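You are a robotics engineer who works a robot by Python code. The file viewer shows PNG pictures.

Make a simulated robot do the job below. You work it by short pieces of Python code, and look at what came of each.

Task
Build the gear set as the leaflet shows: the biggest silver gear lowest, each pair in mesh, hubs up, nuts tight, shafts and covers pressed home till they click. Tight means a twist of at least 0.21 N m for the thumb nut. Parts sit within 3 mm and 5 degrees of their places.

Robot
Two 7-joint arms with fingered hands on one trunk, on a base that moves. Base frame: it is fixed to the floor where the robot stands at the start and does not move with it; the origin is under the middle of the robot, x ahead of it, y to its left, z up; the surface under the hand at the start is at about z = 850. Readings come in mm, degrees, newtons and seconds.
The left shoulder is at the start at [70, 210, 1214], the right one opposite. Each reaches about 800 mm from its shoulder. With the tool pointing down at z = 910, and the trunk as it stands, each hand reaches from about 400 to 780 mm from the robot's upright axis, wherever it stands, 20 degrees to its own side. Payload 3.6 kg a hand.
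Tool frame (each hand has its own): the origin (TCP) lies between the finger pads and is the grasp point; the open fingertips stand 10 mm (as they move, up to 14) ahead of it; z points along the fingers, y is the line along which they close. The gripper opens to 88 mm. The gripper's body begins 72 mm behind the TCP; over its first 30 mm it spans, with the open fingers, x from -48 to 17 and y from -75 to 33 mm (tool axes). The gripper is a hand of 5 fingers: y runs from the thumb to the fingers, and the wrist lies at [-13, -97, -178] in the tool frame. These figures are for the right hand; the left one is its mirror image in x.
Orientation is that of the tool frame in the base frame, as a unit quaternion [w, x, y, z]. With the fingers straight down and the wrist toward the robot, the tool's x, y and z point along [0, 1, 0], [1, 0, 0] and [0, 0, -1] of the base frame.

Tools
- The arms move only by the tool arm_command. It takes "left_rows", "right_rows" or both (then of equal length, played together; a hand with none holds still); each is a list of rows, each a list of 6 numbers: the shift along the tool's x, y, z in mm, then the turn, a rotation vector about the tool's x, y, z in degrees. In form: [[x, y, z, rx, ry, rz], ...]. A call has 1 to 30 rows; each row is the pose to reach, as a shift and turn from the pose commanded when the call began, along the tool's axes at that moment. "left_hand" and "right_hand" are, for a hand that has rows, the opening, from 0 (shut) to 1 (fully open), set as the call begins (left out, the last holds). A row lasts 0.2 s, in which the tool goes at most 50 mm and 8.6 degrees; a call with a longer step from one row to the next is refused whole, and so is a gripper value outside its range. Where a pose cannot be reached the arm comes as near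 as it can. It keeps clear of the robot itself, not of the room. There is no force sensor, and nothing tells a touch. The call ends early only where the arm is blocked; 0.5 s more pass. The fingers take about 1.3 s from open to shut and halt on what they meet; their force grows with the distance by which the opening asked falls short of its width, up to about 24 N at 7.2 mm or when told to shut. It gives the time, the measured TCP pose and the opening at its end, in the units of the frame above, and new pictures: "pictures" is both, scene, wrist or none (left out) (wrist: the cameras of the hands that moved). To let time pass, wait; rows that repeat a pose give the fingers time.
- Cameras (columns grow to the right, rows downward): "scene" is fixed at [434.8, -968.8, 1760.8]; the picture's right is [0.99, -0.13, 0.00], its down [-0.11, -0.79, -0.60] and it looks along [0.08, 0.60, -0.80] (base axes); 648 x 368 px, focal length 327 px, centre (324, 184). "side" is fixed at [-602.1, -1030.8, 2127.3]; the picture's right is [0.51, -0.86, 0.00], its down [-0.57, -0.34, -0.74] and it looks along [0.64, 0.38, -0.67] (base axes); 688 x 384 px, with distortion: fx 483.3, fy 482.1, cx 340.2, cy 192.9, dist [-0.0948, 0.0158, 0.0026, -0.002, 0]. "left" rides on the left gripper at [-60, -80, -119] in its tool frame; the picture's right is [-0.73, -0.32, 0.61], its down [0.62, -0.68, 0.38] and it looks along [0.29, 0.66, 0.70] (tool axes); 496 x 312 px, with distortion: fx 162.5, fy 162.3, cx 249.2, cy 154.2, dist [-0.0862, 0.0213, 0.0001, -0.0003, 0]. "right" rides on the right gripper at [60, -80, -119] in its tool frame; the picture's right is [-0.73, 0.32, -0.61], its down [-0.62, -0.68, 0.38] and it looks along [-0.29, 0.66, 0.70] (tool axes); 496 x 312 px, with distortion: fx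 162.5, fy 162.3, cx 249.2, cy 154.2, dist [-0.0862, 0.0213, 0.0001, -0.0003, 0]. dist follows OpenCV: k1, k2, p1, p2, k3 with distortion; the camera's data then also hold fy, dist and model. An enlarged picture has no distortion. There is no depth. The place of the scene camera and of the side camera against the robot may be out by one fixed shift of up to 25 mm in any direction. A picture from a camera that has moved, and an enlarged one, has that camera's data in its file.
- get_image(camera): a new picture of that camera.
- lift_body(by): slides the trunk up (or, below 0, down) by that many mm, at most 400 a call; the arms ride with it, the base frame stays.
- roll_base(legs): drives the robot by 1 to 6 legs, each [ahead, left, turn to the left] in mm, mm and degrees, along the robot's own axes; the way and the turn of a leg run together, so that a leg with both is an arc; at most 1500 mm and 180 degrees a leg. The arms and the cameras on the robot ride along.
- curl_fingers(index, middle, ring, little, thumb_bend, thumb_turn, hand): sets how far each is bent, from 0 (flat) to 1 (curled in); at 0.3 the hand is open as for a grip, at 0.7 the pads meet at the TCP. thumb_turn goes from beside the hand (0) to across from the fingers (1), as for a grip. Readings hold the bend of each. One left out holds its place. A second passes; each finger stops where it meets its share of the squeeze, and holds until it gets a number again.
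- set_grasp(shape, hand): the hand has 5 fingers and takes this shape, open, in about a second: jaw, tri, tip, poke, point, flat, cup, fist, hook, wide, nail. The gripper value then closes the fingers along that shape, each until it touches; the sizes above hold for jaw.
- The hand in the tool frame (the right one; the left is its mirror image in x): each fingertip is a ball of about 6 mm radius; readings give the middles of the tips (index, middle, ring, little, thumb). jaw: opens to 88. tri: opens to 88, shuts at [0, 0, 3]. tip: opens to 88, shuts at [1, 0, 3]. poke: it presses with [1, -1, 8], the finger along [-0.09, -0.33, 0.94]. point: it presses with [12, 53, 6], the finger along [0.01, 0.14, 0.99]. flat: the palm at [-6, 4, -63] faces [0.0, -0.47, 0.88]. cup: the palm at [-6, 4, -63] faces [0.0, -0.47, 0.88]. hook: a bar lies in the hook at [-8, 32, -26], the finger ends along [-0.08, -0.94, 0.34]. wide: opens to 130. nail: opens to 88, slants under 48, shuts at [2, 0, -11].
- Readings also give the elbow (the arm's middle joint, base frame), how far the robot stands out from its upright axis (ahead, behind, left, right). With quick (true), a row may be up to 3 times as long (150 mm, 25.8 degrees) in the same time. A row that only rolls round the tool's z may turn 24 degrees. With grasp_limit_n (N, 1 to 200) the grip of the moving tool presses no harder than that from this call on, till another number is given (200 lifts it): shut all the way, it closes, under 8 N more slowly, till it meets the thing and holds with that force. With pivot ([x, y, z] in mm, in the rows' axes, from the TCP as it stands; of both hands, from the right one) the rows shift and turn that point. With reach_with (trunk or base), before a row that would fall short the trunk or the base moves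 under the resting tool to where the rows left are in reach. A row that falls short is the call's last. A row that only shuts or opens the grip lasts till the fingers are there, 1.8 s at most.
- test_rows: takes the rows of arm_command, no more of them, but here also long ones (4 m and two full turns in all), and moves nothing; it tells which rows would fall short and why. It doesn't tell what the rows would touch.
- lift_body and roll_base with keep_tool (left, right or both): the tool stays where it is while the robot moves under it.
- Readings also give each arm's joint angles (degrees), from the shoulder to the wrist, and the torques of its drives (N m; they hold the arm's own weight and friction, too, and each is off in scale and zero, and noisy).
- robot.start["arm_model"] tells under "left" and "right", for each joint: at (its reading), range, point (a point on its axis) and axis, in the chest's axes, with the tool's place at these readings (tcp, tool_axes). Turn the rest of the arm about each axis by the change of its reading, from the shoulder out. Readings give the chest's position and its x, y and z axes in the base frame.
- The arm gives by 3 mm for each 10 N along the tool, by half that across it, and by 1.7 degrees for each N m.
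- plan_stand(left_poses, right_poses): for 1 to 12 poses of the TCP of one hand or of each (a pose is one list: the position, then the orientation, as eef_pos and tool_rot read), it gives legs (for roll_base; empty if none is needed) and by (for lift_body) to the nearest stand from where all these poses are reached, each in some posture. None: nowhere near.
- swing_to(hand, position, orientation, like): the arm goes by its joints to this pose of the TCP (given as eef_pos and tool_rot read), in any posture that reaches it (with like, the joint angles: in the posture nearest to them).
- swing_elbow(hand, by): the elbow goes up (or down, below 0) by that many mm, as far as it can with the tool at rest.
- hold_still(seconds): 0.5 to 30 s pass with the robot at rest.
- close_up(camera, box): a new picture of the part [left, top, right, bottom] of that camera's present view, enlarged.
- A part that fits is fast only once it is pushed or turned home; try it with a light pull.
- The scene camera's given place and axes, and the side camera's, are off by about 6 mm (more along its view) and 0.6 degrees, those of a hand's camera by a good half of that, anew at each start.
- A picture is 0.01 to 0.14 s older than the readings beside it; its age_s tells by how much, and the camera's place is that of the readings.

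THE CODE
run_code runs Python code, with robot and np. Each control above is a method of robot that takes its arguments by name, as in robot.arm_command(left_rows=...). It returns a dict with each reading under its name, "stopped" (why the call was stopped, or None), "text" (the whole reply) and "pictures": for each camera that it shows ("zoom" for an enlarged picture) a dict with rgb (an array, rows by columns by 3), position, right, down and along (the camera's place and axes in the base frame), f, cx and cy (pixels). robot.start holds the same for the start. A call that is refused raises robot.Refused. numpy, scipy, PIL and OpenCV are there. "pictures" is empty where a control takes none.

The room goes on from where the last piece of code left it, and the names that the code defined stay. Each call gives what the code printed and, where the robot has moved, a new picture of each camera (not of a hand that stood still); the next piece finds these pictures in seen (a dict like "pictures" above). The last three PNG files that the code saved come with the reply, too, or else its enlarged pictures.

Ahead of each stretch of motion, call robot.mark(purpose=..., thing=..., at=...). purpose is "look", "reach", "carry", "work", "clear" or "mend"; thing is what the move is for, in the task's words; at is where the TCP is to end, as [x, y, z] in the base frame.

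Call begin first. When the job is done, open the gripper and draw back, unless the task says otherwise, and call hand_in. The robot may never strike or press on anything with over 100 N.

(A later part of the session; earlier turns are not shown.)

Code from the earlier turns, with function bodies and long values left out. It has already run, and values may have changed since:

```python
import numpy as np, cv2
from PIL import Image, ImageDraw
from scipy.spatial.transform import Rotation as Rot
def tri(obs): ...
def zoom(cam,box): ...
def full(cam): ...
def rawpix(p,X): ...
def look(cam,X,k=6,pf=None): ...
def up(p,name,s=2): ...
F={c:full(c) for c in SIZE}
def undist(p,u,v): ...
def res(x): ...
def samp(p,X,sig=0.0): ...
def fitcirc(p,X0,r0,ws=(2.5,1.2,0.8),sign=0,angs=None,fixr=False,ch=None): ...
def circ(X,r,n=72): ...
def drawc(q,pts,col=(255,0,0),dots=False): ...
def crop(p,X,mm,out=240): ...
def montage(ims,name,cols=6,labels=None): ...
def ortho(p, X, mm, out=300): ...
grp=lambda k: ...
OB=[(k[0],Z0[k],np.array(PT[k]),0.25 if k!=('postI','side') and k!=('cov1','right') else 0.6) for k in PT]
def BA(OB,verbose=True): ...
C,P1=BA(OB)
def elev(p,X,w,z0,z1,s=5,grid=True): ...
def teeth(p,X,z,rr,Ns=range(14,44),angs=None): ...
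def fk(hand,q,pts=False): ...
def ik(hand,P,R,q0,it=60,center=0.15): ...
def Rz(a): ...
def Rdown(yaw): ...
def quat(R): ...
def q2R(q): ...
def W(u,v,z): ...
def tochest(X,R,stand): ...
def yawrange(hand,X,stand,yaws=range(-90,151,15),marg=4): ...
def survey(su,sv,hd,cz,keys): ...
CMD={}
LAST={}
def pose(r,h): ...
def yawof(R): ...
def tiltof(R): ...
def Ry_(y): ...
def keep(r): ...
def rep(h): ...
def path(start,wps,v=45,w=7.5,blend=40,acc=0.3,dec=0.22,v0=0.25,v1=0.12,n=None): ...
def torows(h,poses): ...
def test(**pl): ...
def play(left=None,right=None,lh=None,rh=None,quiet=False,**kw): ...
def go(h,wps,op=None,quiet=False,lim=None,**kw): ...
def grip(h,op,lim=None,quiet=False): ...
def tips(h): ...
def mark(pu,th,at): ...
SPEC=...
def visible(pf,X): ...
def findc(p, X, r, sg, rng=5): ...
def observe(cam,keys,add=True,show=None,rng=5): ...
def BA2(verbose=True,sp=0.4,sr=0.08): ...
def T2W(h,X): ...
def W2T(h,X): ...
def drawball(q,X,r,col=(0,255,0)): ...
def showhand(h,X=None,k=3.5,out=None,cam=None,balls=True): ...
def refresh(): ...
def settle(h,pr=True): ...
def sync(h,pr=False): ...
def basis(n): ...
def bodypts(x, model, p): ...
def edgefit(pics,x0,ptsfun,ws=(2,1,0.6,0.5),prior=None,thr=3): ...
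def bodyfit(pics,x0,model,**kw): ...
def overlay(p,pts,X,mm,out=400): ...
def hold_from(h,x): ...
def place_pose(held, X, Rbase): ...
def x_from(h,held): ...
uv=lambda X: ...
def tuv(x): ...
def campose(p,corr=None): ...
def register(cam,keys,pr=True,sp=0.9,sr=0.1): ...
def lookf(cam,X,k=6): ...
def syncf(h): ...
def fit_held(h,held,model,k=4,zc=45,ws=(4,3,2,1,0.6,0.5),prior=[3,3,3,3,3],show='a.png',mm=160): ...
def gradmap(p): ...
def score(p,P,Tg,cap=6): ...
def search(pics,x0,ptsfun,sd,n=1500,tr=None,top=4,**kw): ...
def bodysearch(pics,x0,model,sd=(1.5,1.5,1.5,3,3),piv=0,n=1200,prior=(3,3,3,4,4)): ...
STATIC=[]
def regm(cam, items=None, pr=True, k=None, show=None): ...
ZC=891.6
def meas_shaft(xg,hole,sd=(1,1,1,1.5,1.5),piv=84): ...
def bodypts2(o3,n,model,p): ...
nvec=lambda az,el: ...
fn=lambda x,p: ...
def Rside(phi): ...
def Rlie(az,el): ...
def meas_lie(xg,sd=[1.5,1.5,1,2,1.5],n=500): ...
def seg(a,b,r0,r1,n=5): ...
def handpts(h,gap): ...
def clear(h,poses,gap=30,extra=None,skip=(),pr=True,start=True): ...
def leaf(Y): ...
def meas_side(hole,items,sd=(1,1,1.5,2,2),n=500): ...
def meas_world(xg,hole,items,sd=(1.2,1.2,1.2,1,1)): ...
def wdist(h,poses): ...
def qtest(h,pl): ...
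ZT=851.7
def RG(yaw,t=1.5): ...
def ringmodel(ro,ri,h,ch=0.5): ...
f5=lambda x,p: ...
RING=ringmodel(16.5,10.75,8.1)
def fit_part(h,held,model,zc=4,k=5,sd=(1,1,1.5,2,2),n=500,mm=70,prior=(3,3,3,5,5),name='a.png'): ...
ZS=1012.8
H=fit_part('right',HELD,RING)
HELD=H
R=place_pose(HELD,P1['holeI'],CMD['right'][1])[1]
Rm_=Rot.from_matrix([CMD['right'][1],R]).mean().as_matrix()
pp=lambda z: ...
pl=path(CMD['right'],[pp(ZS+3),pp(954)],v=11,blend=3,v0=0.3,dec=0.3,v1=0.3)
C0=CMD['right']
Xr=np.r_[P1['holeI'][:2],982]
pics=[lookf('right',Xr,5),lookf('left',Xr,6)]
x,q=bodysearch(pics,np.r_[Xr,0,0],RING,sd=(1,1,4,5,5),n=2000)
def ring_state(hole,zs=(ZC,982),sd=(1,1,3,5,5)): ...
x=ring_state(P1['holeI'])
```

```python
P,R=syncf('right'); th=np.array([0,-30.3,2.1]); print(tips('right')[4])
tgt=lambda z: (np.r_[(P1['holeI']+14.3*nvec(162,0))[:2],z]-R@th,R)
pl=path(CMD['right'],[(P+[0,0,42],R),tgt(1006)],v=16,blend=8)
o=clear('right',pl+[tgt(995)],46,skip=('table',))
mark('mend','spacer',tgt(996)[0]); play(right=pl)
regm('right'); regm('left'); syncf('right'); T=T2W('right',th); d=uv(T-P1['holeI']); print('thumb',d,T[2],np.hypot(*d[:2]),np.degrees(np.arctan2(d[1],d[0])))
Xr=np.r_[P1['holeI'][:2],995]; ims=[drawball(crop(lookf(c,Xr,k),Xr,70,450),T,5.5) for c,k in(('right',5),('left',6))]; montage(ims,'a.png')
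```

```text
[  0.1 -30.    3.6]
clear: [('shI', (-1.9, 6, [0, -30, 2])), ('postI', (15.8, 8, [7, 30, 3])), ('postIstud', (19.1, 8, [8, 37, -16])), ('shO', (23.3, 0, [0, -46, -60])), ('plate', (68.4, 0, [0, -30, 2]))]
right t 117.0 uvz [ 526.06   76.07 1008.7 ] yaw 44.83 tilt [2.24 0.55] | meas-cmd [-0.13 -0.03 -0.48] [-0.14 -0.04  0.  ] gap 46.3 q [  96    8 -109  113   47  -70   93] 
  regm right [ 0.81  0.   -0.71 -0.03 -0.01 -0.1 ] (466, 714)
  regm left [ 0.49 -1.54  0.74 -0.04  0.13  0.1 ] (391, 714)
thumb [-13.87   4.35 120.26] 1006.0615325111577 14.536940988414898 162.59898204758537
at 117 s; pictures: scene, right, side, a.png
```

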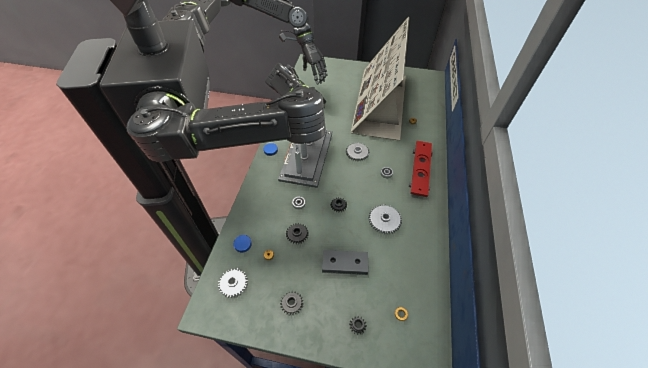

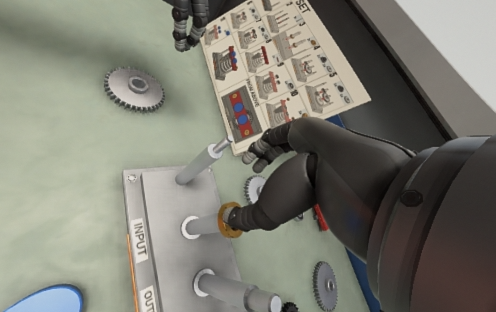

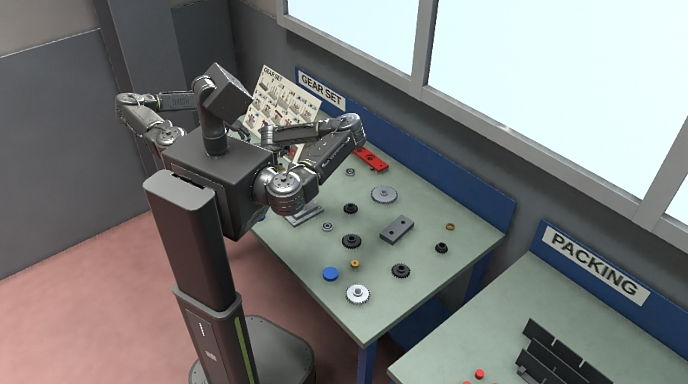

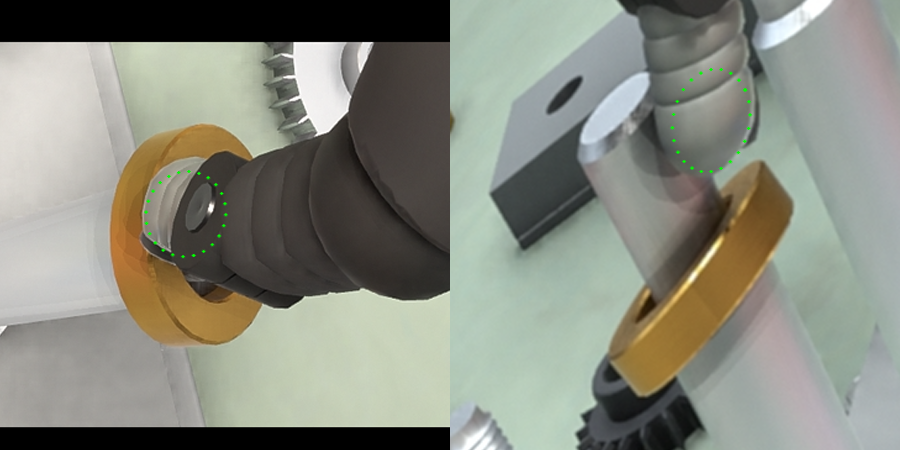

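```python
P,R=CMD['right']
go('right',[(P-[0,0,10.5],R)],v=3,v0=0.6,v1=0.4)
x=ring_state(P1['holeI'])
```

```text
right t 118.6 uvz [527.13  76.34 999.1 ] yaw 44.77 tilt [2.24 0.55] | meas-cmd [1.23 0.28 0.42] [-0.05 -0.12 -0.12] gap 46.6 q [  96    7 -110  112   46  -69   94] 
  regm right [ 0.42  0.15 -0.68  0.04 -0.1  -0.05] (432, 714)
  regm left [ 0.5  -1.49  1.76  0.07  0.11  0.13] (406, 714)
891.6 [ -0.14   0.45 892.26] [-0.01 -0.91] (139, 334)
982 [  0.39  -0.11 979.57] [ 3.04 -0.38] (80, 334)
at 119 s; pictures: scene, right, side, a.png
```

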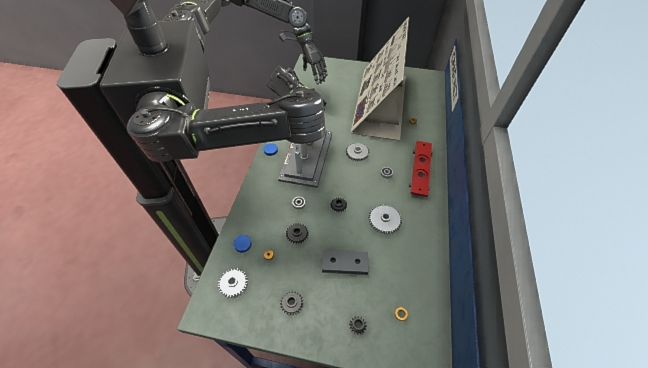

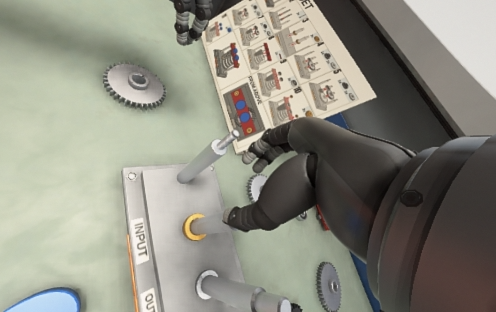

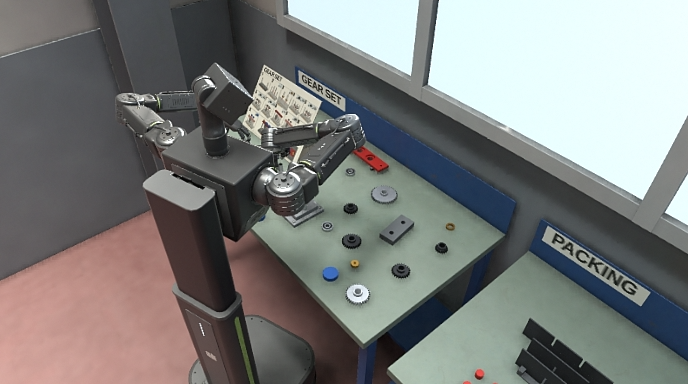

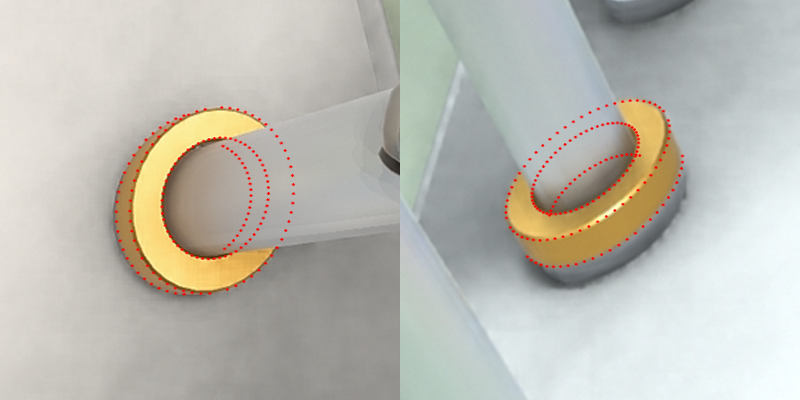

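```python
def shaft_up(h0): return ([('s',h0,90,10)] if h0<86 else [])+([('c',93.2,10,(-80,80))] if h0<88 else [])+[('s',103,118,7.5),('c',121.2,6.05,(-180,180)),('c',119.7,7.5,(-70,70))]
STATIC[2]=(STATIC[2][0],shaft_up(22),75)
P,R=CMD['right']; Rp=RG(0); G=np.r_[P1['sp2'][:2],ZT+9]
pl=path(CMD['right'],[(P+[0,0,45],R),(P+W(90,-70,45),RG(40)),(G+[0,0,70],Rp),(G+[0,0,14],Rp)],blend=[15,50,25])
clear('right',pl,46,skip=('table',)); print(len(pl),wdist('right',pl))
mark('reach','spacer',G); play(right=pl); sync('right',1)
def locate(h,X,model,zc=4,k=6,mm=60,sd=1.2):
    # a part standing level on the table: fit x,y in the hand camera; height from both pose readings
    p=look(h,np.r_[X[:2],X[2]+zc],k); f2=lambda x,p: bodypts(np.r_[x,X[2],0,0],model,p)
    x,q=search([p],X[:2],f2,[sd,sd],n=200); Y=np.r_[x,X[2]]; T=W2T(h,Y); print('part d_uv',uv(Y-X)[:2],q,'in tool',T)
    x5,q5=bodyfit([p],np.r_[Y,0,0],model,ws=(1,0.6,0.5),prior=[3,3,3,.05,.05]); print('  free depth: dz %.2f'%(x5[2]-X[2]),q5)
    up(overlay(p,f2(x,p)[0],Y+[0,0,zc],mm,400),'a.png',1); return T
T=locate('right',np.r_[P1['sp2'][:2],851.6],RING); print(tips('right')[[0,1,4]])
```

```text
clear: [('shI', (-1.9, 1, [0, -30, 2])), ('postI', (16.6, 0, [7, 30, 3])), ('postIstud', (18.8, 0, [8, 37, -16])), ('shO', (42.7, 3, [0, -30, 2])), ('holder', (66.9, 15, [0, -30, 2]))]
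21 (354, 559)
right t 124.0 uvz [ 894.9  -478.44  876.6 ] yaw 0.11 tilt [1.56 0.02] | meas-cmd [2.69 0.72 1.9 ] [ 0.02 -0.06  0.11] gap 46.6 q [  80   58 -119   55   88  -19   30] 
  read-cam [ 0.34 -0.27  0.6 ] [-0.07  0.09 -0.01]
part d_uv [ 1.28 -0.28] (125, 167) in tool [-1.32 -1.78 24.35]
  free depth: dz -0.36 (125, 167)
[[  7.6  29.8   3. ]
 [ -8.   28.6   3.2]
 [  0.1 -30.    3.6]]
at 124 s; pictures: scene, right, side, a.png
```

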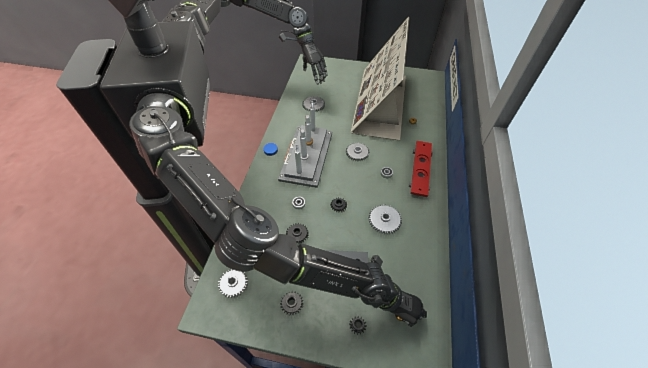

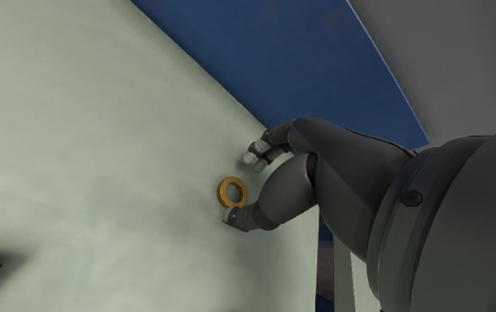

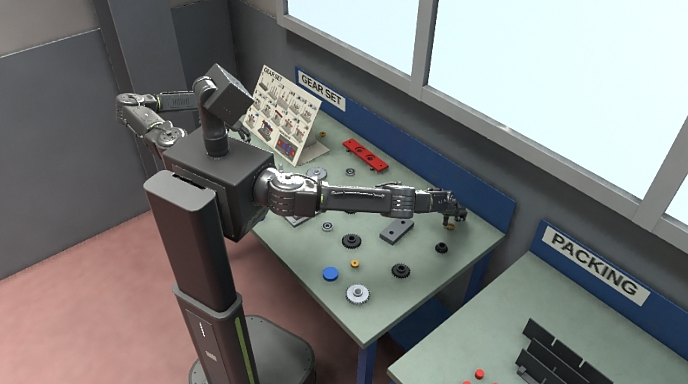

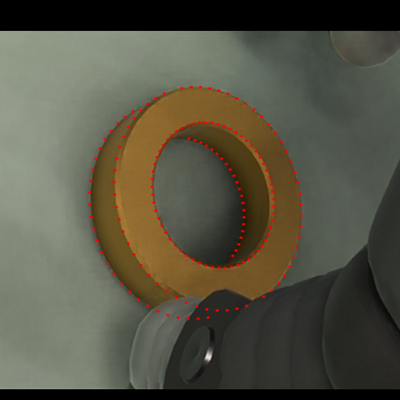

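```python
P,R=CMD['right']; G=T2W('right',[-1.6,-1.4,16.6])
go('right',[(G,R)],v=7,quiet=True)
grip('right',0,lim=6); print(tips('right')[[0,1,4]]); assert 22<LAST['right_finger_gap']<32
HELD=(np.array([0.6,-0.6,8.6]),np.array([0,0.026,-1.]))
c=place_pose(HELD,np.r_[P1['holeO'][:2],ZS+8],Ry_(45))
pl=path(CMD['right'],[(G+[0,0,30],R),(G+W(-30,40,100),RG(6)),(c[0]+W(70,-50,25),c[1]),(c[0]+[0,0,14],c[1]),c],blend=[15,40,40,8],acc=0.22,v0=0.12,dec=0.2,v1=0.08)
clear('right',pl,26,skip=('table',)); print(len(pl),wdist('right',pl))
mark('carry','spacer',c[0]); play(right=pl); sync('right',1); print(tips('right')[[0,1,4]])
def meas_part(h,held,model,target,zc=4,sd=(1,1,1.5,2,2),mm=70,k=5,other=True,n=500):
    oh='left' if h=='right' else 'right'
    regm(h); syncf(h); xg=x_from(h,held); p=lookf(h,xg[:3]+[0,0,zc],k); pics=[p]
    x,q=bodysearch(pics,xg,model,sd=sd,n=n,prior=(3,3,3,5,5))
    print('one cam: off',uv(x[:3]-target)[:2],'z %.1f'%x[2],'tilt',tuv(x),q)
    if other:
        oc=oh if other is True else other; pf=full(oc)
        if visible(pf,x[:3]):
            regm(oc,k=6 if oc=='scene' else None); pics.append(lookf(oc,x[:3]+[0,0,zc],6)); x,q=bodyfit(pics,x,model,ws=(1.5,1,0.6,0.5),prior=(3,3,3,5,5))
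            print('two cams: off',uv(x[:3]-target)[:2],'z %.1f'%x[2],'tilt',tuv(x),q)
    H=hold_from(h,x); print('held',H[0],np.degrees(H[1][:2]))
    montage([overlay(p,bodypts(x,model,p)[0],x[:3]+[0,0,zc],mm,400) for p in pics],'a.png'); return H
HELD=meas_part('right',HELD,RING,P1['holeO'])
```

```text
right t 127.2 uvz [ 891.32 -478.22  860.7 ] yaw 0.27 tilt [ 1.43 -0.16] | meas-cmd [-2.32  1.51  1.34] [-0.29  0.2   0.14] gap 24.8 q [  76   57 -118   52   90  -18   27] 
[[  7.1  15.3   3. ]
 [ -7.4  14.7   2.9]
 [  0.5 -25.3   3.2]]
clear: [('shO', (10.9, 19, [0, -20, 2])), ('postOstud', (36.9, 16, [0, -20, 2])), ('shI', (38.2, 19, [7, 20, 3])), ('postO', (54.2, 19, [0, -20, 2])), ('holder', (82.0, 5, [0, -20, 2]))]
20 (292, 566)
right t 132.6 uvz [ 517.84  -20.29 1028.8 ] yaw 45.07 tilt [1.01 0.83] | meas-cmd [-1.16 -0.53 -0.61] [-0.23  0.04  0.06] gap 23.3 q [ 102   24 -111  133   46  -70   96] 
  read-cam [ 1.17 -0.48  1.86] [-0.21  0.01  0.23]
[[  7.1  15.3   3. ]
 [ -7.2  15.2   4. ]
 [ -0.8 -23.6   2.5]]
  regm right [ 2.12 -0.37  0.58  0.06 -0.14 -0.06] (671, 867)
one cam: off [-3.03 -2.24] z 1019.0 tilt [ 2.5  -1.63] (116, 167)
held [ 0.65 -3.94  8.78] [-2.78  1.96]
at 133 s; pictures: scene, right, side, a.png
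```

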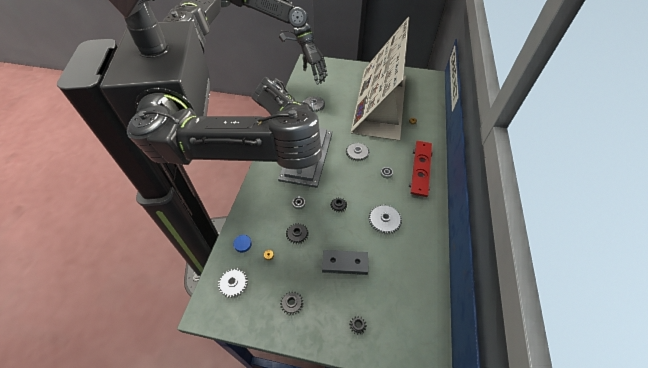

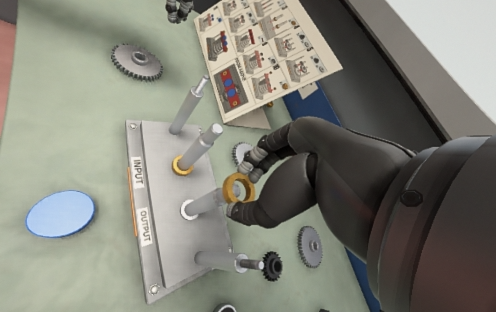

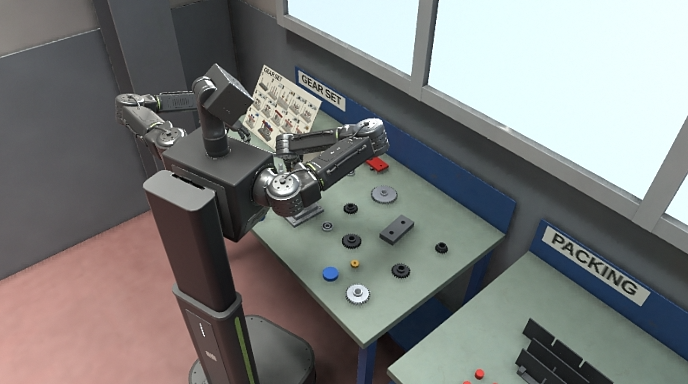

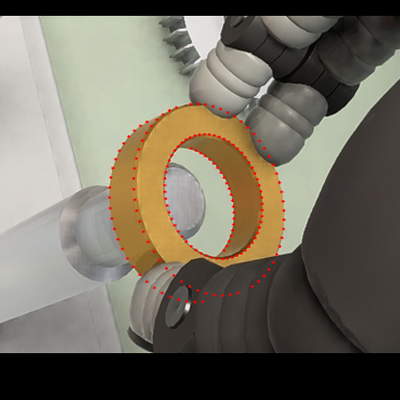

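```python
def thread(h,held,X,zs,v=11,**kw):
    R=place_pose(held,X,CMD[h][1])[1]
    pl=path(CMD[h],[(np.r_[X[:2],z]-R@held[0],R) for z in zs],v=v,w=2,blend=3,v0=0.3,dec=0.3,v1=0.25); play(**{h:pl},**kw)
thread('right',HELD,P1['holeO'],[ZS+2.5,990])
HELD=meas_part('right',HELD,RING,P1['holeO'],sd=(.7,.7,.7,1.5,1.5),n=300)
```

```text
right t 134.5 uvz [520.09 -17.06 999.6 ] yaw 45.11 tilt [ 3.33 -0.87] | meas-cmd [-0.95  0.13  0.67] [-0.29  0.03  0.05] gap 23.3 q [ 101   19 -117  131   40  -71  100] 
  regm right [ 0.37  1.84 -0.44 -0.02 -0.07 -0.03] (669, 867)
one cam: off [-0.43  0.56] z 990.8 tilt [-0.48 -0.09] (86, 167)
held [ 0.58 -3.71  9.1 ] [-2.48  1.42]
at 135 s; pictures: scene, right, side, a.png
```

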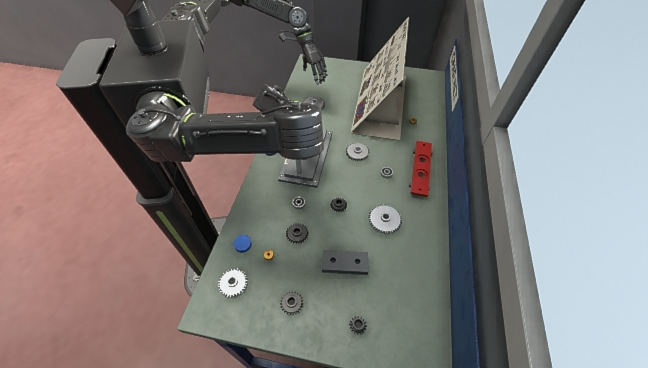

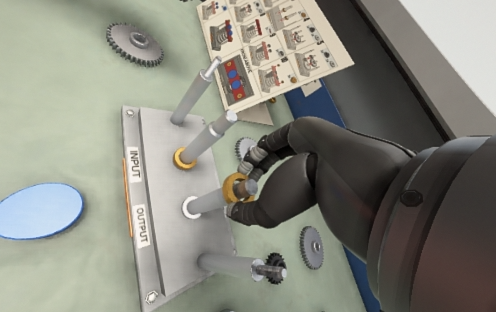

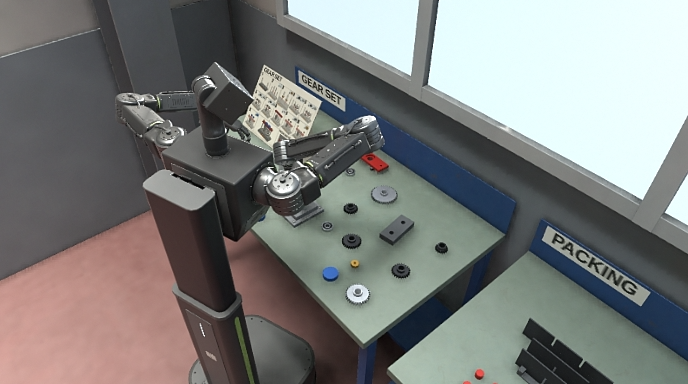

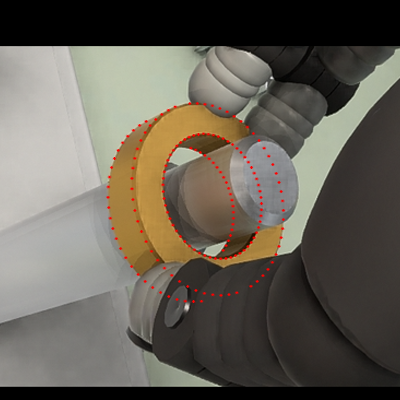

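```python
thread('right',HELD,P1['holeO'],[988.5,970],v=5)
H=meas_part('right',HELD,RING,P1['holeO'],sd=(.7,.7,2,3,3),n=500); print(tips('right')[[0,1,4]])
```

```text
right t 136.5 uvz [522.02 -16.8  979.2 ] yaw 45.10 tilt [ 2.85 -0.88] | meas-cmd [ 1.11  0.46 -0.01] [-0.13 -0.09  0.02] gap 22.8 q [  98   19 -119  129   37  -70  100] 
  regm right [ 1.59  0.56  0.73 -0.01 -0.03 -0.03] (626, 867)
one cam: off [0.81 0.17] z 969.2 tilt [-0.14  0.72] (73, 167)
  regm left [ 0.03 -0.35 -0.55  0.08  0.04  0.05] (416, 657)
two cams: off [0.3  0.09] z 969.9 tilt [-0.09  0.84] (159, 334)
held [ 1.17 -4.45  8.33] [-1.84  1.85]
[[  7.9  14.7   2.9]
 [ -8.   15.    3.4]
 [ -0.1 -25.1   2.8]]
at 137 s; pictures: scene, right, side, a.png
```

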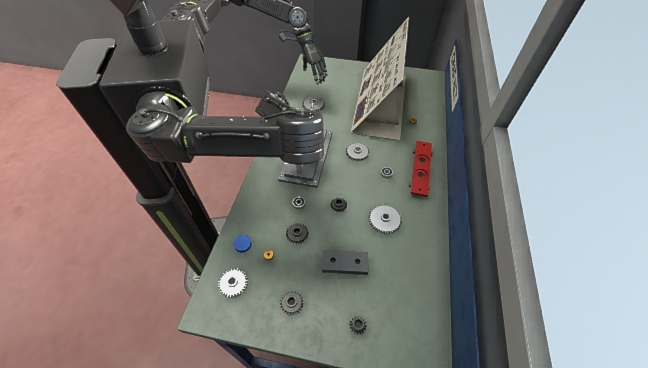

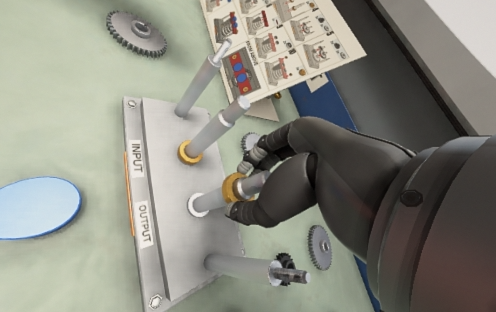

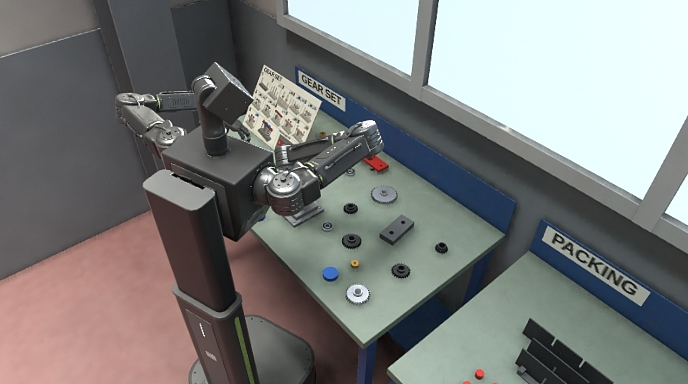

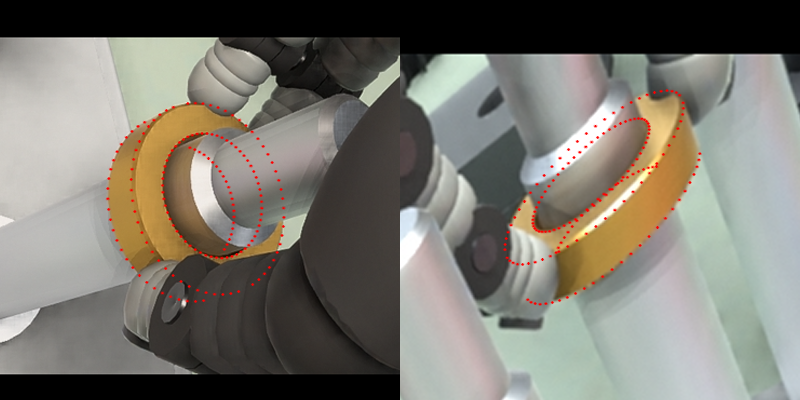

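```python
mark('clear','spacer',CMD['right'][0]+[0,0,60])
grip('right',0.53,quiet=True)
x=ring_state(P1['holeO'],zs=(ZC,)); assert x[2]<895
Image.open('a.png').save('b.png')
STATIC[3]=(STATIC[3][0],shaft_up(22),75)
NT=dict(sil_big=40,sil_A=36,sil_B=33,sil_D=30,blk_16=16,blk_20=20,blk_23=23,blk_26=26)
def gearmodel(N): return [('c',22,10.7,(-180,180)),('c',21.6,15,(95,265)),('c',21.6,15,(-85,85)),('c',12,15,(-80,80)),('c',12,1.25*N-3.1,(-180,180))]
def goto_pick(h,key,yaw,z,op,lift=1060,out=None,hover=14,test=False):
    P,R=CMD[h]; Rp=RG(yaw); G=np.r_[P1[key][:2],z]; up_=np.r_[P[:2],max(lift,P[2])]
    d=G-up_; d[2]=0; d/=np.linalg.norm(d); w=[(up_,R),(up_+(d*110 if out is None else out),Rot.from_matrix([R,R,R,Rp]).mean().as_matrix()),(G+[0,0,hover+55],Rp),(G+[0,0,hover],Rp)]
    pl=path(CMD[h],w,blend=[15,50,25]); o=clear(h,pl,op*88,skip=('table',)); print(len(pl),wdist(h,pl))
    if test: qtest(h,pl); return pl
    play(**{h:pl,h[0]+'h':op}); sync(h,1)
syncf('right'); mark('reach','smallest black gear',np.r_[P1['blk_16'][:2],873])
goto_pick('right','blk_16',20,873,0.5,lift=1045,out=W(95,-55,0))
T=locate('right',np.r_[P1['blk_16'][:2],ZT],gearmodel(16),zc=16,k=5,mm=70); print(tips('right')[[0,1,4]])
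```

```text
regm right [ 1.46  0.57  0.66 -0.01 -0.   -0.04] (603, 867)
  regm left [ 0.06 -0.29  0.26  0.19  0.02  0.1 ] (398, 657)
891.6 [ -0.05  -0.04 892.19] [-0.22 -0.13] (156, 334)
clear: [('shO', (8.4, 0, [0, -29, 2])), ('shI', (23.2, 0, [8, 39, -25])), ('postOstud', (34.2, 3, [0, -29, 2])), ('postO', (37.3, 0, [0, -33, -16])), ('holder', (79.5, 14, [7, 29, 3]))]
20 (297, 505)
right t 143.5 uvz [ 784.6  -530.95  886.  ] yaw 20.14 tilt [1.48 0.45] | meas-cmd [ 0.47 -0.44 -1.  ] [-0.07 -0.07  0.14] gap 43.8 q [  86   82 -123   78  115  -16  -22] 
  read-cam [ 0.58 -1.13  0.44] [-0.18  0.04  0.19]
part d_uv [-0.17  0.03] (112, 205) in tool [-0.65 -1.21 33.84]
  free depth: dz -1.56 (125, 205)
[[  7.2  28.4   2.8]
 [ -7.2  29.2   2.5]
 [ -0.3 -27.6   2.7]]
at 144 s; pictures: scene, right, side, b.png, a.png
```

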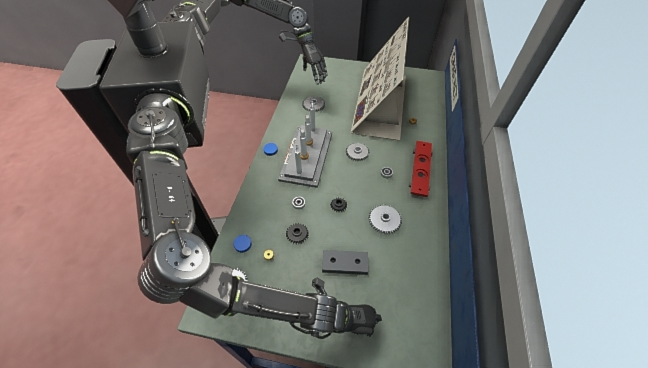

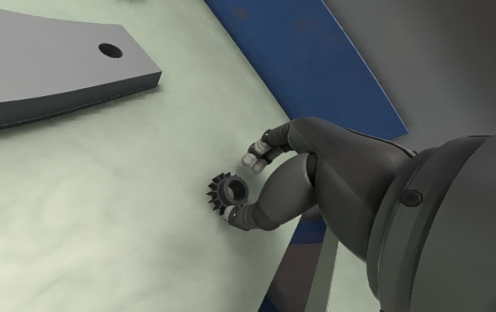

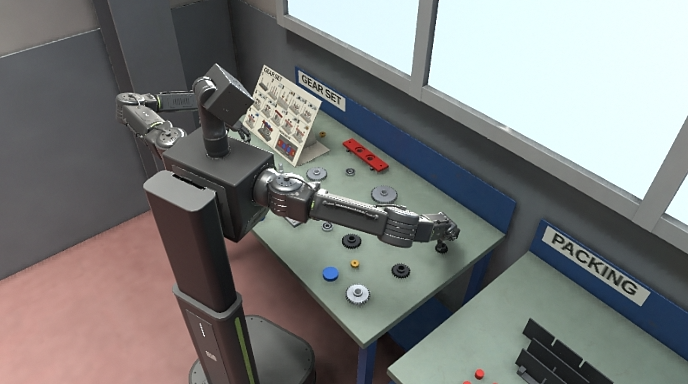

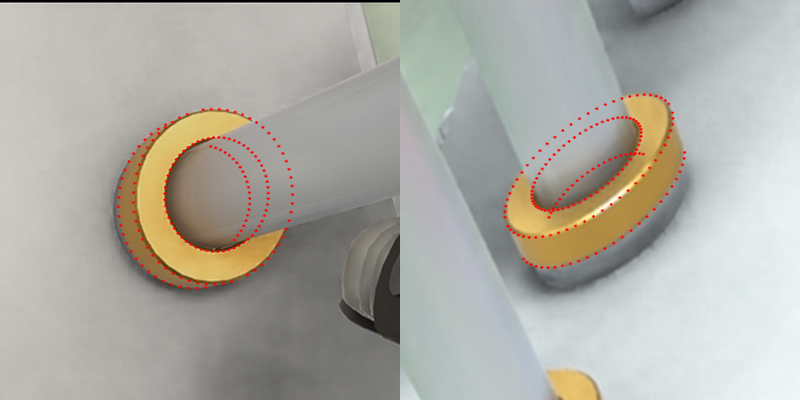

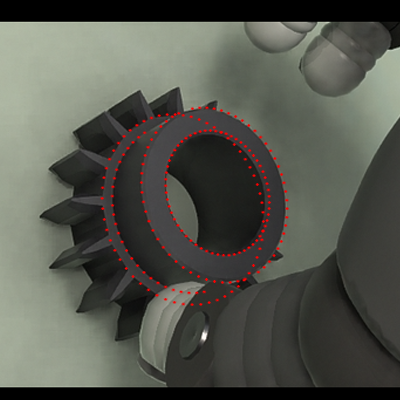

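```python
def pick_down(h,d,lim,gaprange,v=7):
    P,R=CMD[h]; G=T2W(h,d); go(h,[(G,R)],v=v,quiet=True)
    grip(h,0,lim=lim); print(tips(h)[[0,1,4]].tolist(),LAST[h+'_joint torques']); assert gaprange[0]<LAST[h+'_finger_gap']<gaprange[1]
def carry(h,held,X,z,yaw,extra,via=None,out=W(70,-50,25),name='',v=45,first=None):
    G,R=CMD[h]; c=place_pose(held,np.r_[X[:2],z],Ry_(yaw)); d=c[0]-G; d[2]=0; d/=np.linalg.norm(d)
    w=[(G+[0,0,30],R),(G+(d*40+[0,0,100] if first is None else first),Rot.from_matrix([R,R,R,R,R,c[1]]).mean().as_matrix())]+(via or [])+[(c[0]+out,c[1]),(c[0]+[0,0,14],c[1]),c]
    pl=path(CMD[h],w,v=v,blend=[15,40]+[40]*len(via or [])+[40,8],acc=0.22,v0=0.12,dec=0.2,v1=0.08)
    o=clear(h,pl,LAST[h+'_finger_gap'],extra,skip=('table',)); print(len(pl),wdist(h,pl)); assert min(v[0] for v in o.values())>2
    mark('carry',name,c[0]); play(**{h:pl}); sync(h,1); print(tips(h)[[0,1,4]].tolist(),LAST[h+'_joint torques'])
def disc(r,z,t=6):
    a=np.radians(np.arange(0,360,20)); return np.concatenate([np.c_[rr*np.cos(a),rr*np.sin(a),0*a+z,0*a+t] for rr in np.arange(r-t,5,-10)])
pick_down('right',[-1.3,-0.8,13.1],8,(19,30))
HELD=(np.array([0.4,-0.4,21.2]),np.array([0,0.026,-1.]))
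carry('right',HELD,P1['holeI'],ZS+8,45,disc(22.5,15),name='smallest black gear')
HELD=meas_part('right',HELD,gearmodel(16),P1['holeI'],zc=16,mm=80)
```

```text
right t 146.8 uvz [ 783.49 -532.3   875.6 ] yaw 19.98 tilt [1.53 0.55] | meas-cmd [-0.56 -1.12  3.16] [-0.08 -0.07  0.03] gap 25.5 q [  82   81 -122   76  120  -14  -27] 
[[6.9, 16.9, 3.5], [-6.8, 18.2, 3.7], [-0.3, -19.0, 1.8]] [7.76, 2.16, 5.32, -1.49, 0.06, 0.6, 0.03]
clear: [('shI', (7.8, 21, 'held')), ('shO', (38.5, 18, 'held')), ('postIstud', (44.4, 21, 'held')), ('postI', (51.6, 21, 'held')), ('postOstud', (72.3, 15, 'held'))]
22 (305, 507)
right t 152.5 uvz [ 517.48   47.57 1043.  ] yaw 45.07 tilt [1.23 0.78] | meas-cmd [-1.09 -2.4   1.  ] [-0.28 -0.18  0.06] gap 0.0 q [ 105   11 -110  121   53  -68   97] 
  read-cam [ 0.41 -1.84  0.93] [-0.13 -0.03  0.03]
[[7.4, 1.2, 2.4], [-8.1, 3.1, 2.1], [0.5, -2.5, 1.8]] [11.75, 1.94, 5.55, -0.55, -0.54, -0.06, 0.06]
  regm right [ 0.81  0.55 -0.01  0.02 -0.02  0.01] (509, 600)
one cam: off [ 2.03 -0.49] z 1017.9 tilt [ 0.82 -0.32] (44, 205)
  regm left [-1.44 -0.84  0.34  0.09 -0.07  0.08] (368, 600)
two cams: off [0.26 0.64] z 1018.6 tilt [ 3.97 -3.22] (50, 410)
held [ 0.91  1.73 23.8 ] [-5.24  1.97]
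at 152 s; pictures: scene, right, side, a.png
```

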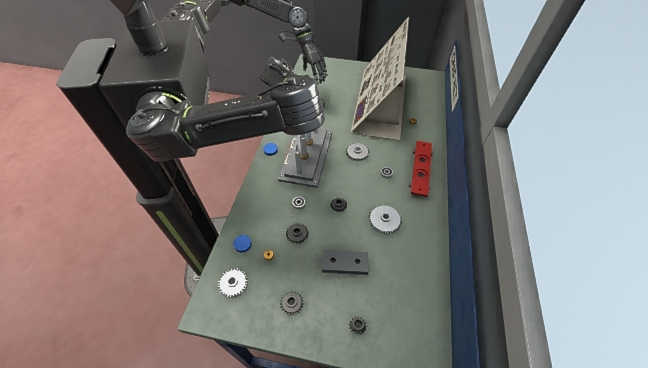

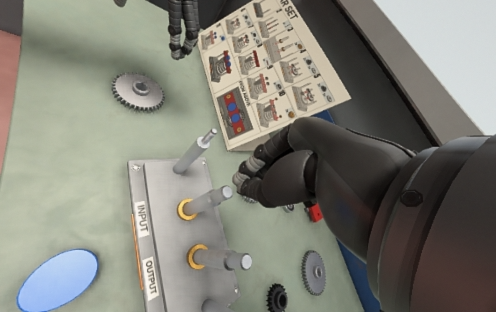

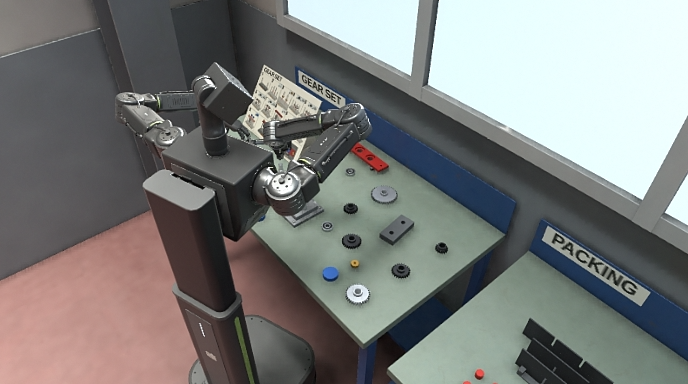

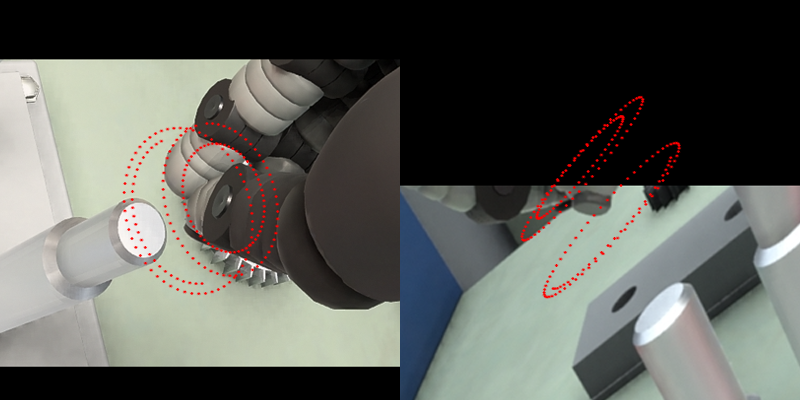

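```python
def survey_parts(keys,update=False):
    out={}
    for k in keys:
        r0,sg=SPEC[grp(k)]; res=[]
        for c in('scene','side'):
            p=look(c,P1[k],6,F[c]); Y,r,e,fr=findc(p,P1[k],r0,sg,5)
            if fr>0.7 and abs(r-r0)<0.5: res.append((c,uv(Y-P1[k])[:2].round(1).tolist())); out.setdefault(k,Y)
        print(k,res)
    return out
o=survey_parts(['blk_16','blk_20','brg1','sil_big','blk_26'])
if 'blk_16' in o and np.linalg.norm(o['blk_16']-P1['blk_16'])>0.8: P1['blk_16']=o['blk_16']
OB[:]=[o_ for o_ in OB if o_[0] not in()]
syncf('right'); mark('mend','smallest black gear',np.r_[P1['blk_16'][:2],872])
goto_pick('right','blk_16',20,872,0.5,lift=1050,out=W(95,-55,0),hover=10)
def locate(h,X,model,zc=4,k=5,mm=60,sd=1.3):
    p=look(h,np.r_[X[:2],X[2]+zc],k); f2=lambda x,p: bodypts(np.r_[x,0,0],model,p)
    x,q=search([p],X,f2,[sd,sd,0.7],n=300,prior=[5,5,5]); T=W2T(h,x); print('part d',uv(x-X),q,'in tool',T)
    up(overlay(p,f2(x,p)[0],x+[0,0,zc],mm,400),'a.png',1); return T
def gearmodel(N): return [('c',22,10.75,(-180,180)),('c',21.7,15,(95,265)),('c',21.7,15,(-85,85)),('c',12,15,(-80,80)),('c',12,1.25*N-3.125,(-180,180) if N>20 else (-100,100))]
T=locate('right',np.r_[P1['blk_16'][:2],ZT],gearmodel(16),zc=16,mm=70); print(tips('right')[[0,1,4]])
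```

```text
blk_16 [('scene', [0.0, -0.5]), ('side', [-0.0, -0.5])]
blk_20 [('scene', [-0.0, -0.2]), ('side', [0.2, 0.1])]
brg1 [('scene', [0.0, -0.0]), ('side', [0.2, 0.1])]
sil_big [('scene', [-0.1, 0.1]), ('side', [-0.3, -0.5])]
blk_26 [('scene', [0.0, -0.0]), ('side', [0.2, 0.2])]
clear: [('shI', (27.8, 0, [7, 29, 3])), ('shO', (34.2, 2, [0, -29, 2])), ('postIstud', (45.1, 0, [7, 29, 3])), ('postI', (59.0, 0, [7, 29, 3])), ('holder', (73.8, 14, [7, 29, 3]))]
20 (319, 508)
right t 157.5 uvz [ 784.47 -530.57  882.3 ] yaw 19.82 tilt [1.78 0.55] | meas-cmd [ 0.34 -0.06  0.3 ] [ 0.04 -0.37 -0.19] gap 44.2 q [  82   81 -121   77  118  -14  -25] 
  read-cam [-0.95 -0.24 -0.58] [-0.17  0.07  0.02]
part d [ 1.56 -1.04 -0.83] (119, 179) in tool [-1.28 -1.24 31.98]
[[  8.4  28.3   3.3]
 [ -8.5  28.1   3.1]
 [  1.1 -29.6   1.9]]
at 158 s; pictures: scene, right, side, a.png
```

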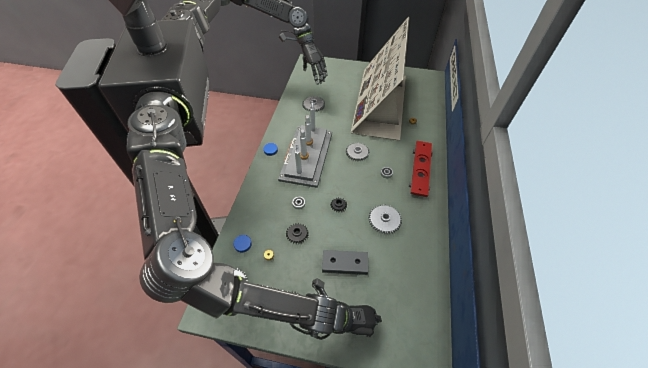

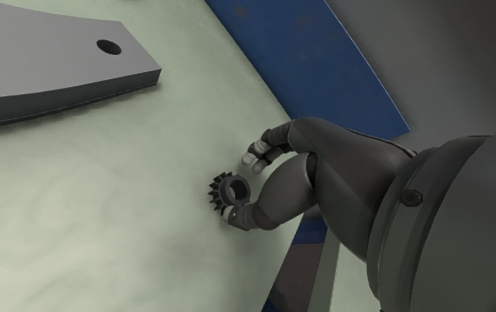

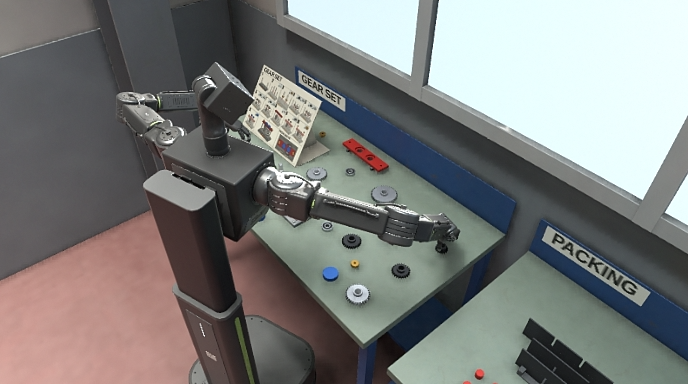

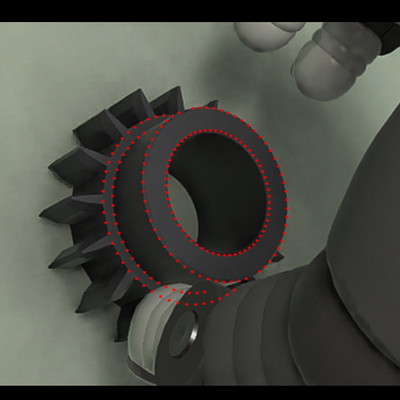

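```python
P,R=CMD['right']; G=T2W('right',[-1.6,-0.7,11.8]); go('right',[(G,R)],v=7); C0=CMD['right']; sync('right',1); CMD['right']=C0
T=locate('right',np.r_[P1['blk_16'][:2],ZT],gearmodel(16),zc=16,mm=70); print(tips('right')[[0,1,4]],LAST['right_joint torques'])
```

```text
right t 158.8 uvz [ 785.49 -531.06  870.3 ] yaw 19.98 tilt [1.78 0.55] | meas-cmd [-0.18  0.86 -0.76] [-0.19  0.01  0.18] gap 44.2 q [  78   80 -118   75  124  -13  -30] 
  read-cam [ 1.18 -0.74 -0.68] [-0.2  -0.05  0.09]
part d [ 0.88 -0.23 -0.6 ] (134, 179) in tool [-0.67 -0.11 19.89]
[[  8.4  28.3   3.3]
 [ -8.5  28.1   3.1]
 [  1.1 -29.6   1.9]] [7.49, 3.45, 5.2, -1.64, 0.08, 0.57, 0.02]
at 159 s; pictures: scene, right, side, a.png
```

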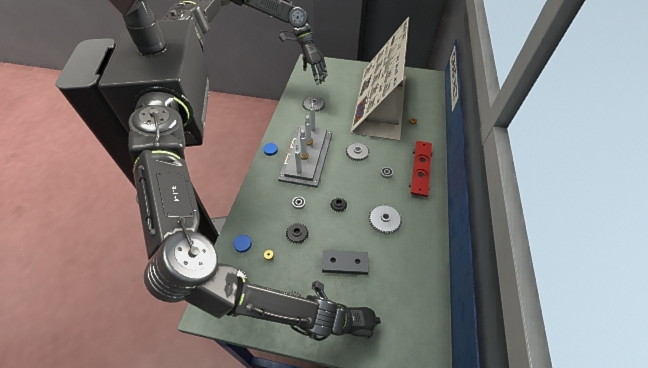

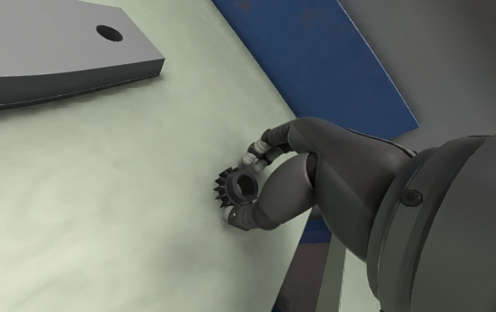

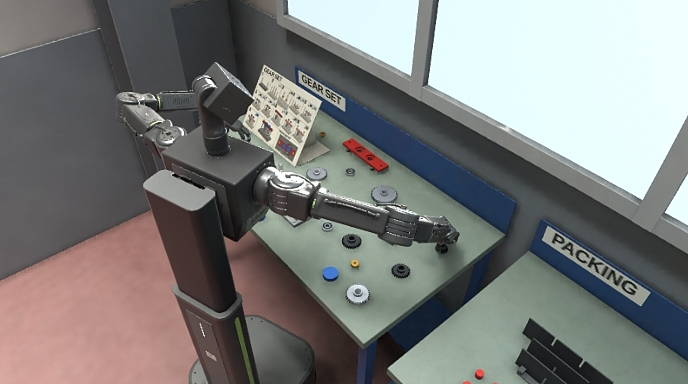

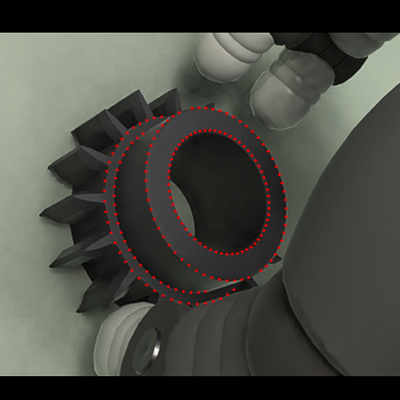

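```python
grip('right',0,lim=9); print(tips('right')[[0,1,4]].tolist())
P,R=CMD['right']; mark('carry','smallest black gear',P1['holeI']+[0,0,155])
go('right',[(P+[0,0,18],R)],v=9); sync('right',1); print(tips('right')[[0,1,4]].tolist(),LAST['right_joint torques'])
HELD=fit_part('right',(np.array([-0.3,-0.4,20.5]),np.array([0,0.026,-1.])),gearmodel(16),zc=16,mm=75)
```

```text
right t 160.4 uvz [ 785.37 -531.32  870.5 ] yaw 19.82 tilt [1.78 0.55] | meas-cmd [-0.3   0.61 -0.56] [-0.18  0.01  0.02] gap 26.1 q [  78   80 -118   75  124  -13  -30] 
[[8.1, 16.8, 3.1], [-8.4, 18.4, 2.9], [-1.0, -20.7, 1.7]]
right t 161.9 uvz [ 783.98 -533.4   888.7 ] yaw 19.98 tilt [1.78 0.55] | meas-cmd [-1.69 -1.47 -0.36] [-0.19  0.01  0.18] gap 22.8 q [  82   82 -120   77  117  -16  -24] 
  read-cam [-0.37 -1.53  1.93] [-0.24 -0.16  0.14]
[[8.1, 16.8, 3.1], [-7.4, 17.8, 2.9], [-0.5, -20.1, 3.0]] [8.23, 3.29, 5.65, -1.04, 0.01, 0.56, 0.06]
held [-1.14  0.82 20.23] [1.64 1.45] (105, 179) at [ 786.06 -532.41  866.57] tilt [-0.74  1.31]
at 162 s; pictures: scene, right, side, a.png
```

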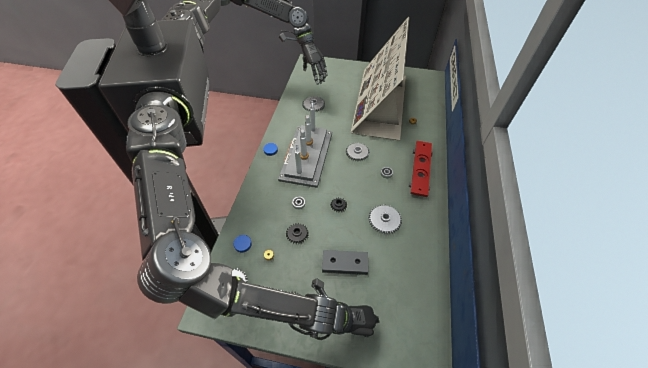

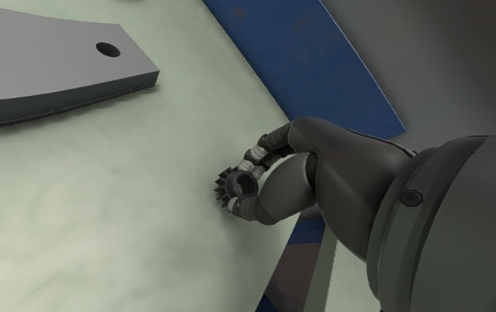

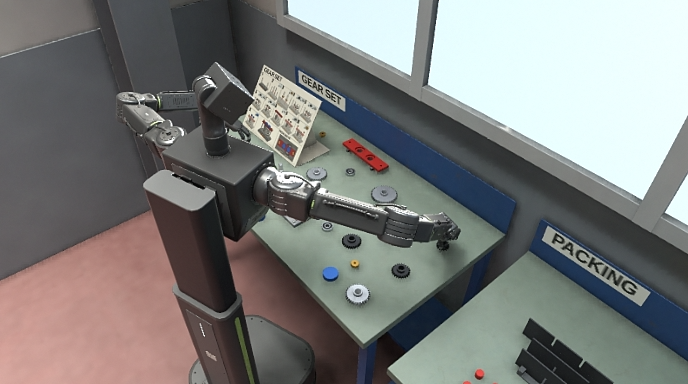

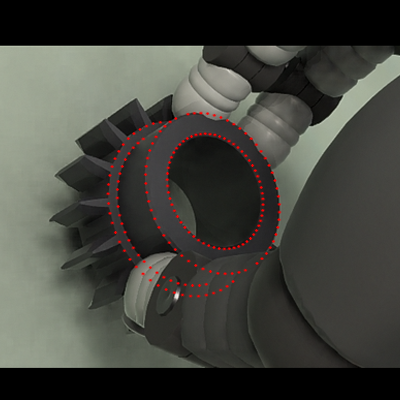

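```python
def carry(h,held,X,z,yaw,extra,via=None,out=W(70,-50,25),name='',v=45,first=None,dry=False):
    G,R=CMD[h]; c=place_pose(held,np.r_[X[:2],z],Ry_(yaw)); d=c[0]-G; d[2]=0; d/=np.linalg.norm(d)
    w=[(G+(d*25+[0,0,85] if first is None else first),Rot.from_matrix([R,R,R,R,R,c[1]]).mean().as_matrix())]+(via or [])+[(c[0]+out,c[1]),(c[0]+[0,0,14],c[1]),c]
    pl=path(CMD[h],w,v=v,blend=[40]+[40]*len(via or [])+[40,8],acc=0.22,v0=0.15,dec=0.2,v1=0.08)
    o=clear(h,pl,LAST[h+'_finger_gap'],extra,skip=('table',)); print(len(pl),wdist(h,pl))
    if dry: return pl
    assert min(v[0] for v in o.values())>2
    mark('carry',name,c[0]); play(**{h:pl}); sync(h,1); print(tips(h)[[0,1,4]].tolist(),LAST[h+'_joint torques'])
carry('right',HELD,P1['holeI'],ZS+7,45,disc(22.5,14.5),name='smallest black gear')
HELD=meas_part('right',HELD,gearmodel(16),P1['holeI'],zc=16,mm=80,other=False)
```

```text
clear: [('shI', (6.3, 20, 'held')), ('shO', (36.8, 17, 'held')), ('postIstud', (44.2, 20, 'held')), ('postI', (50.8, 20, 'held')), ('postOstud', (70.9, 14, 'held'))]
21 (306, 502)
right t 167.5 uvz [ 515.64   47.98 1040.2 ] yaw 45.05 tilt [-0.33  2.19] | meas-cmd [-1.42 -1.84  0.17] [0.01 0.19 0.07] gap 21.4 q [ 102   13 -108  121   52  -67   96] 
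  read-cam [-1.31 -1.98  1.14] [ 0.   -0.06  0.1 ]
[[7.2, 16.2, 2.6], [-7.0, 18.4, 3.8], [-1.0, -17.7, 2.5]] [12.91, 1.55, 6.2, -0.86, -0.57, -0.03, 0.05]
  regm right [ 0.73  0.21 -1.12  0.01 -0.1   0.06] (416, 600)
one cam: off [-1.17 -0.07] z 1019.2 tilt [ 2.32 -2.09] (106, 179)
held [-0.52  0.73 20.82] [-1.21  1.38]
at 168 s; pictures: scene, right, side, a.png
```

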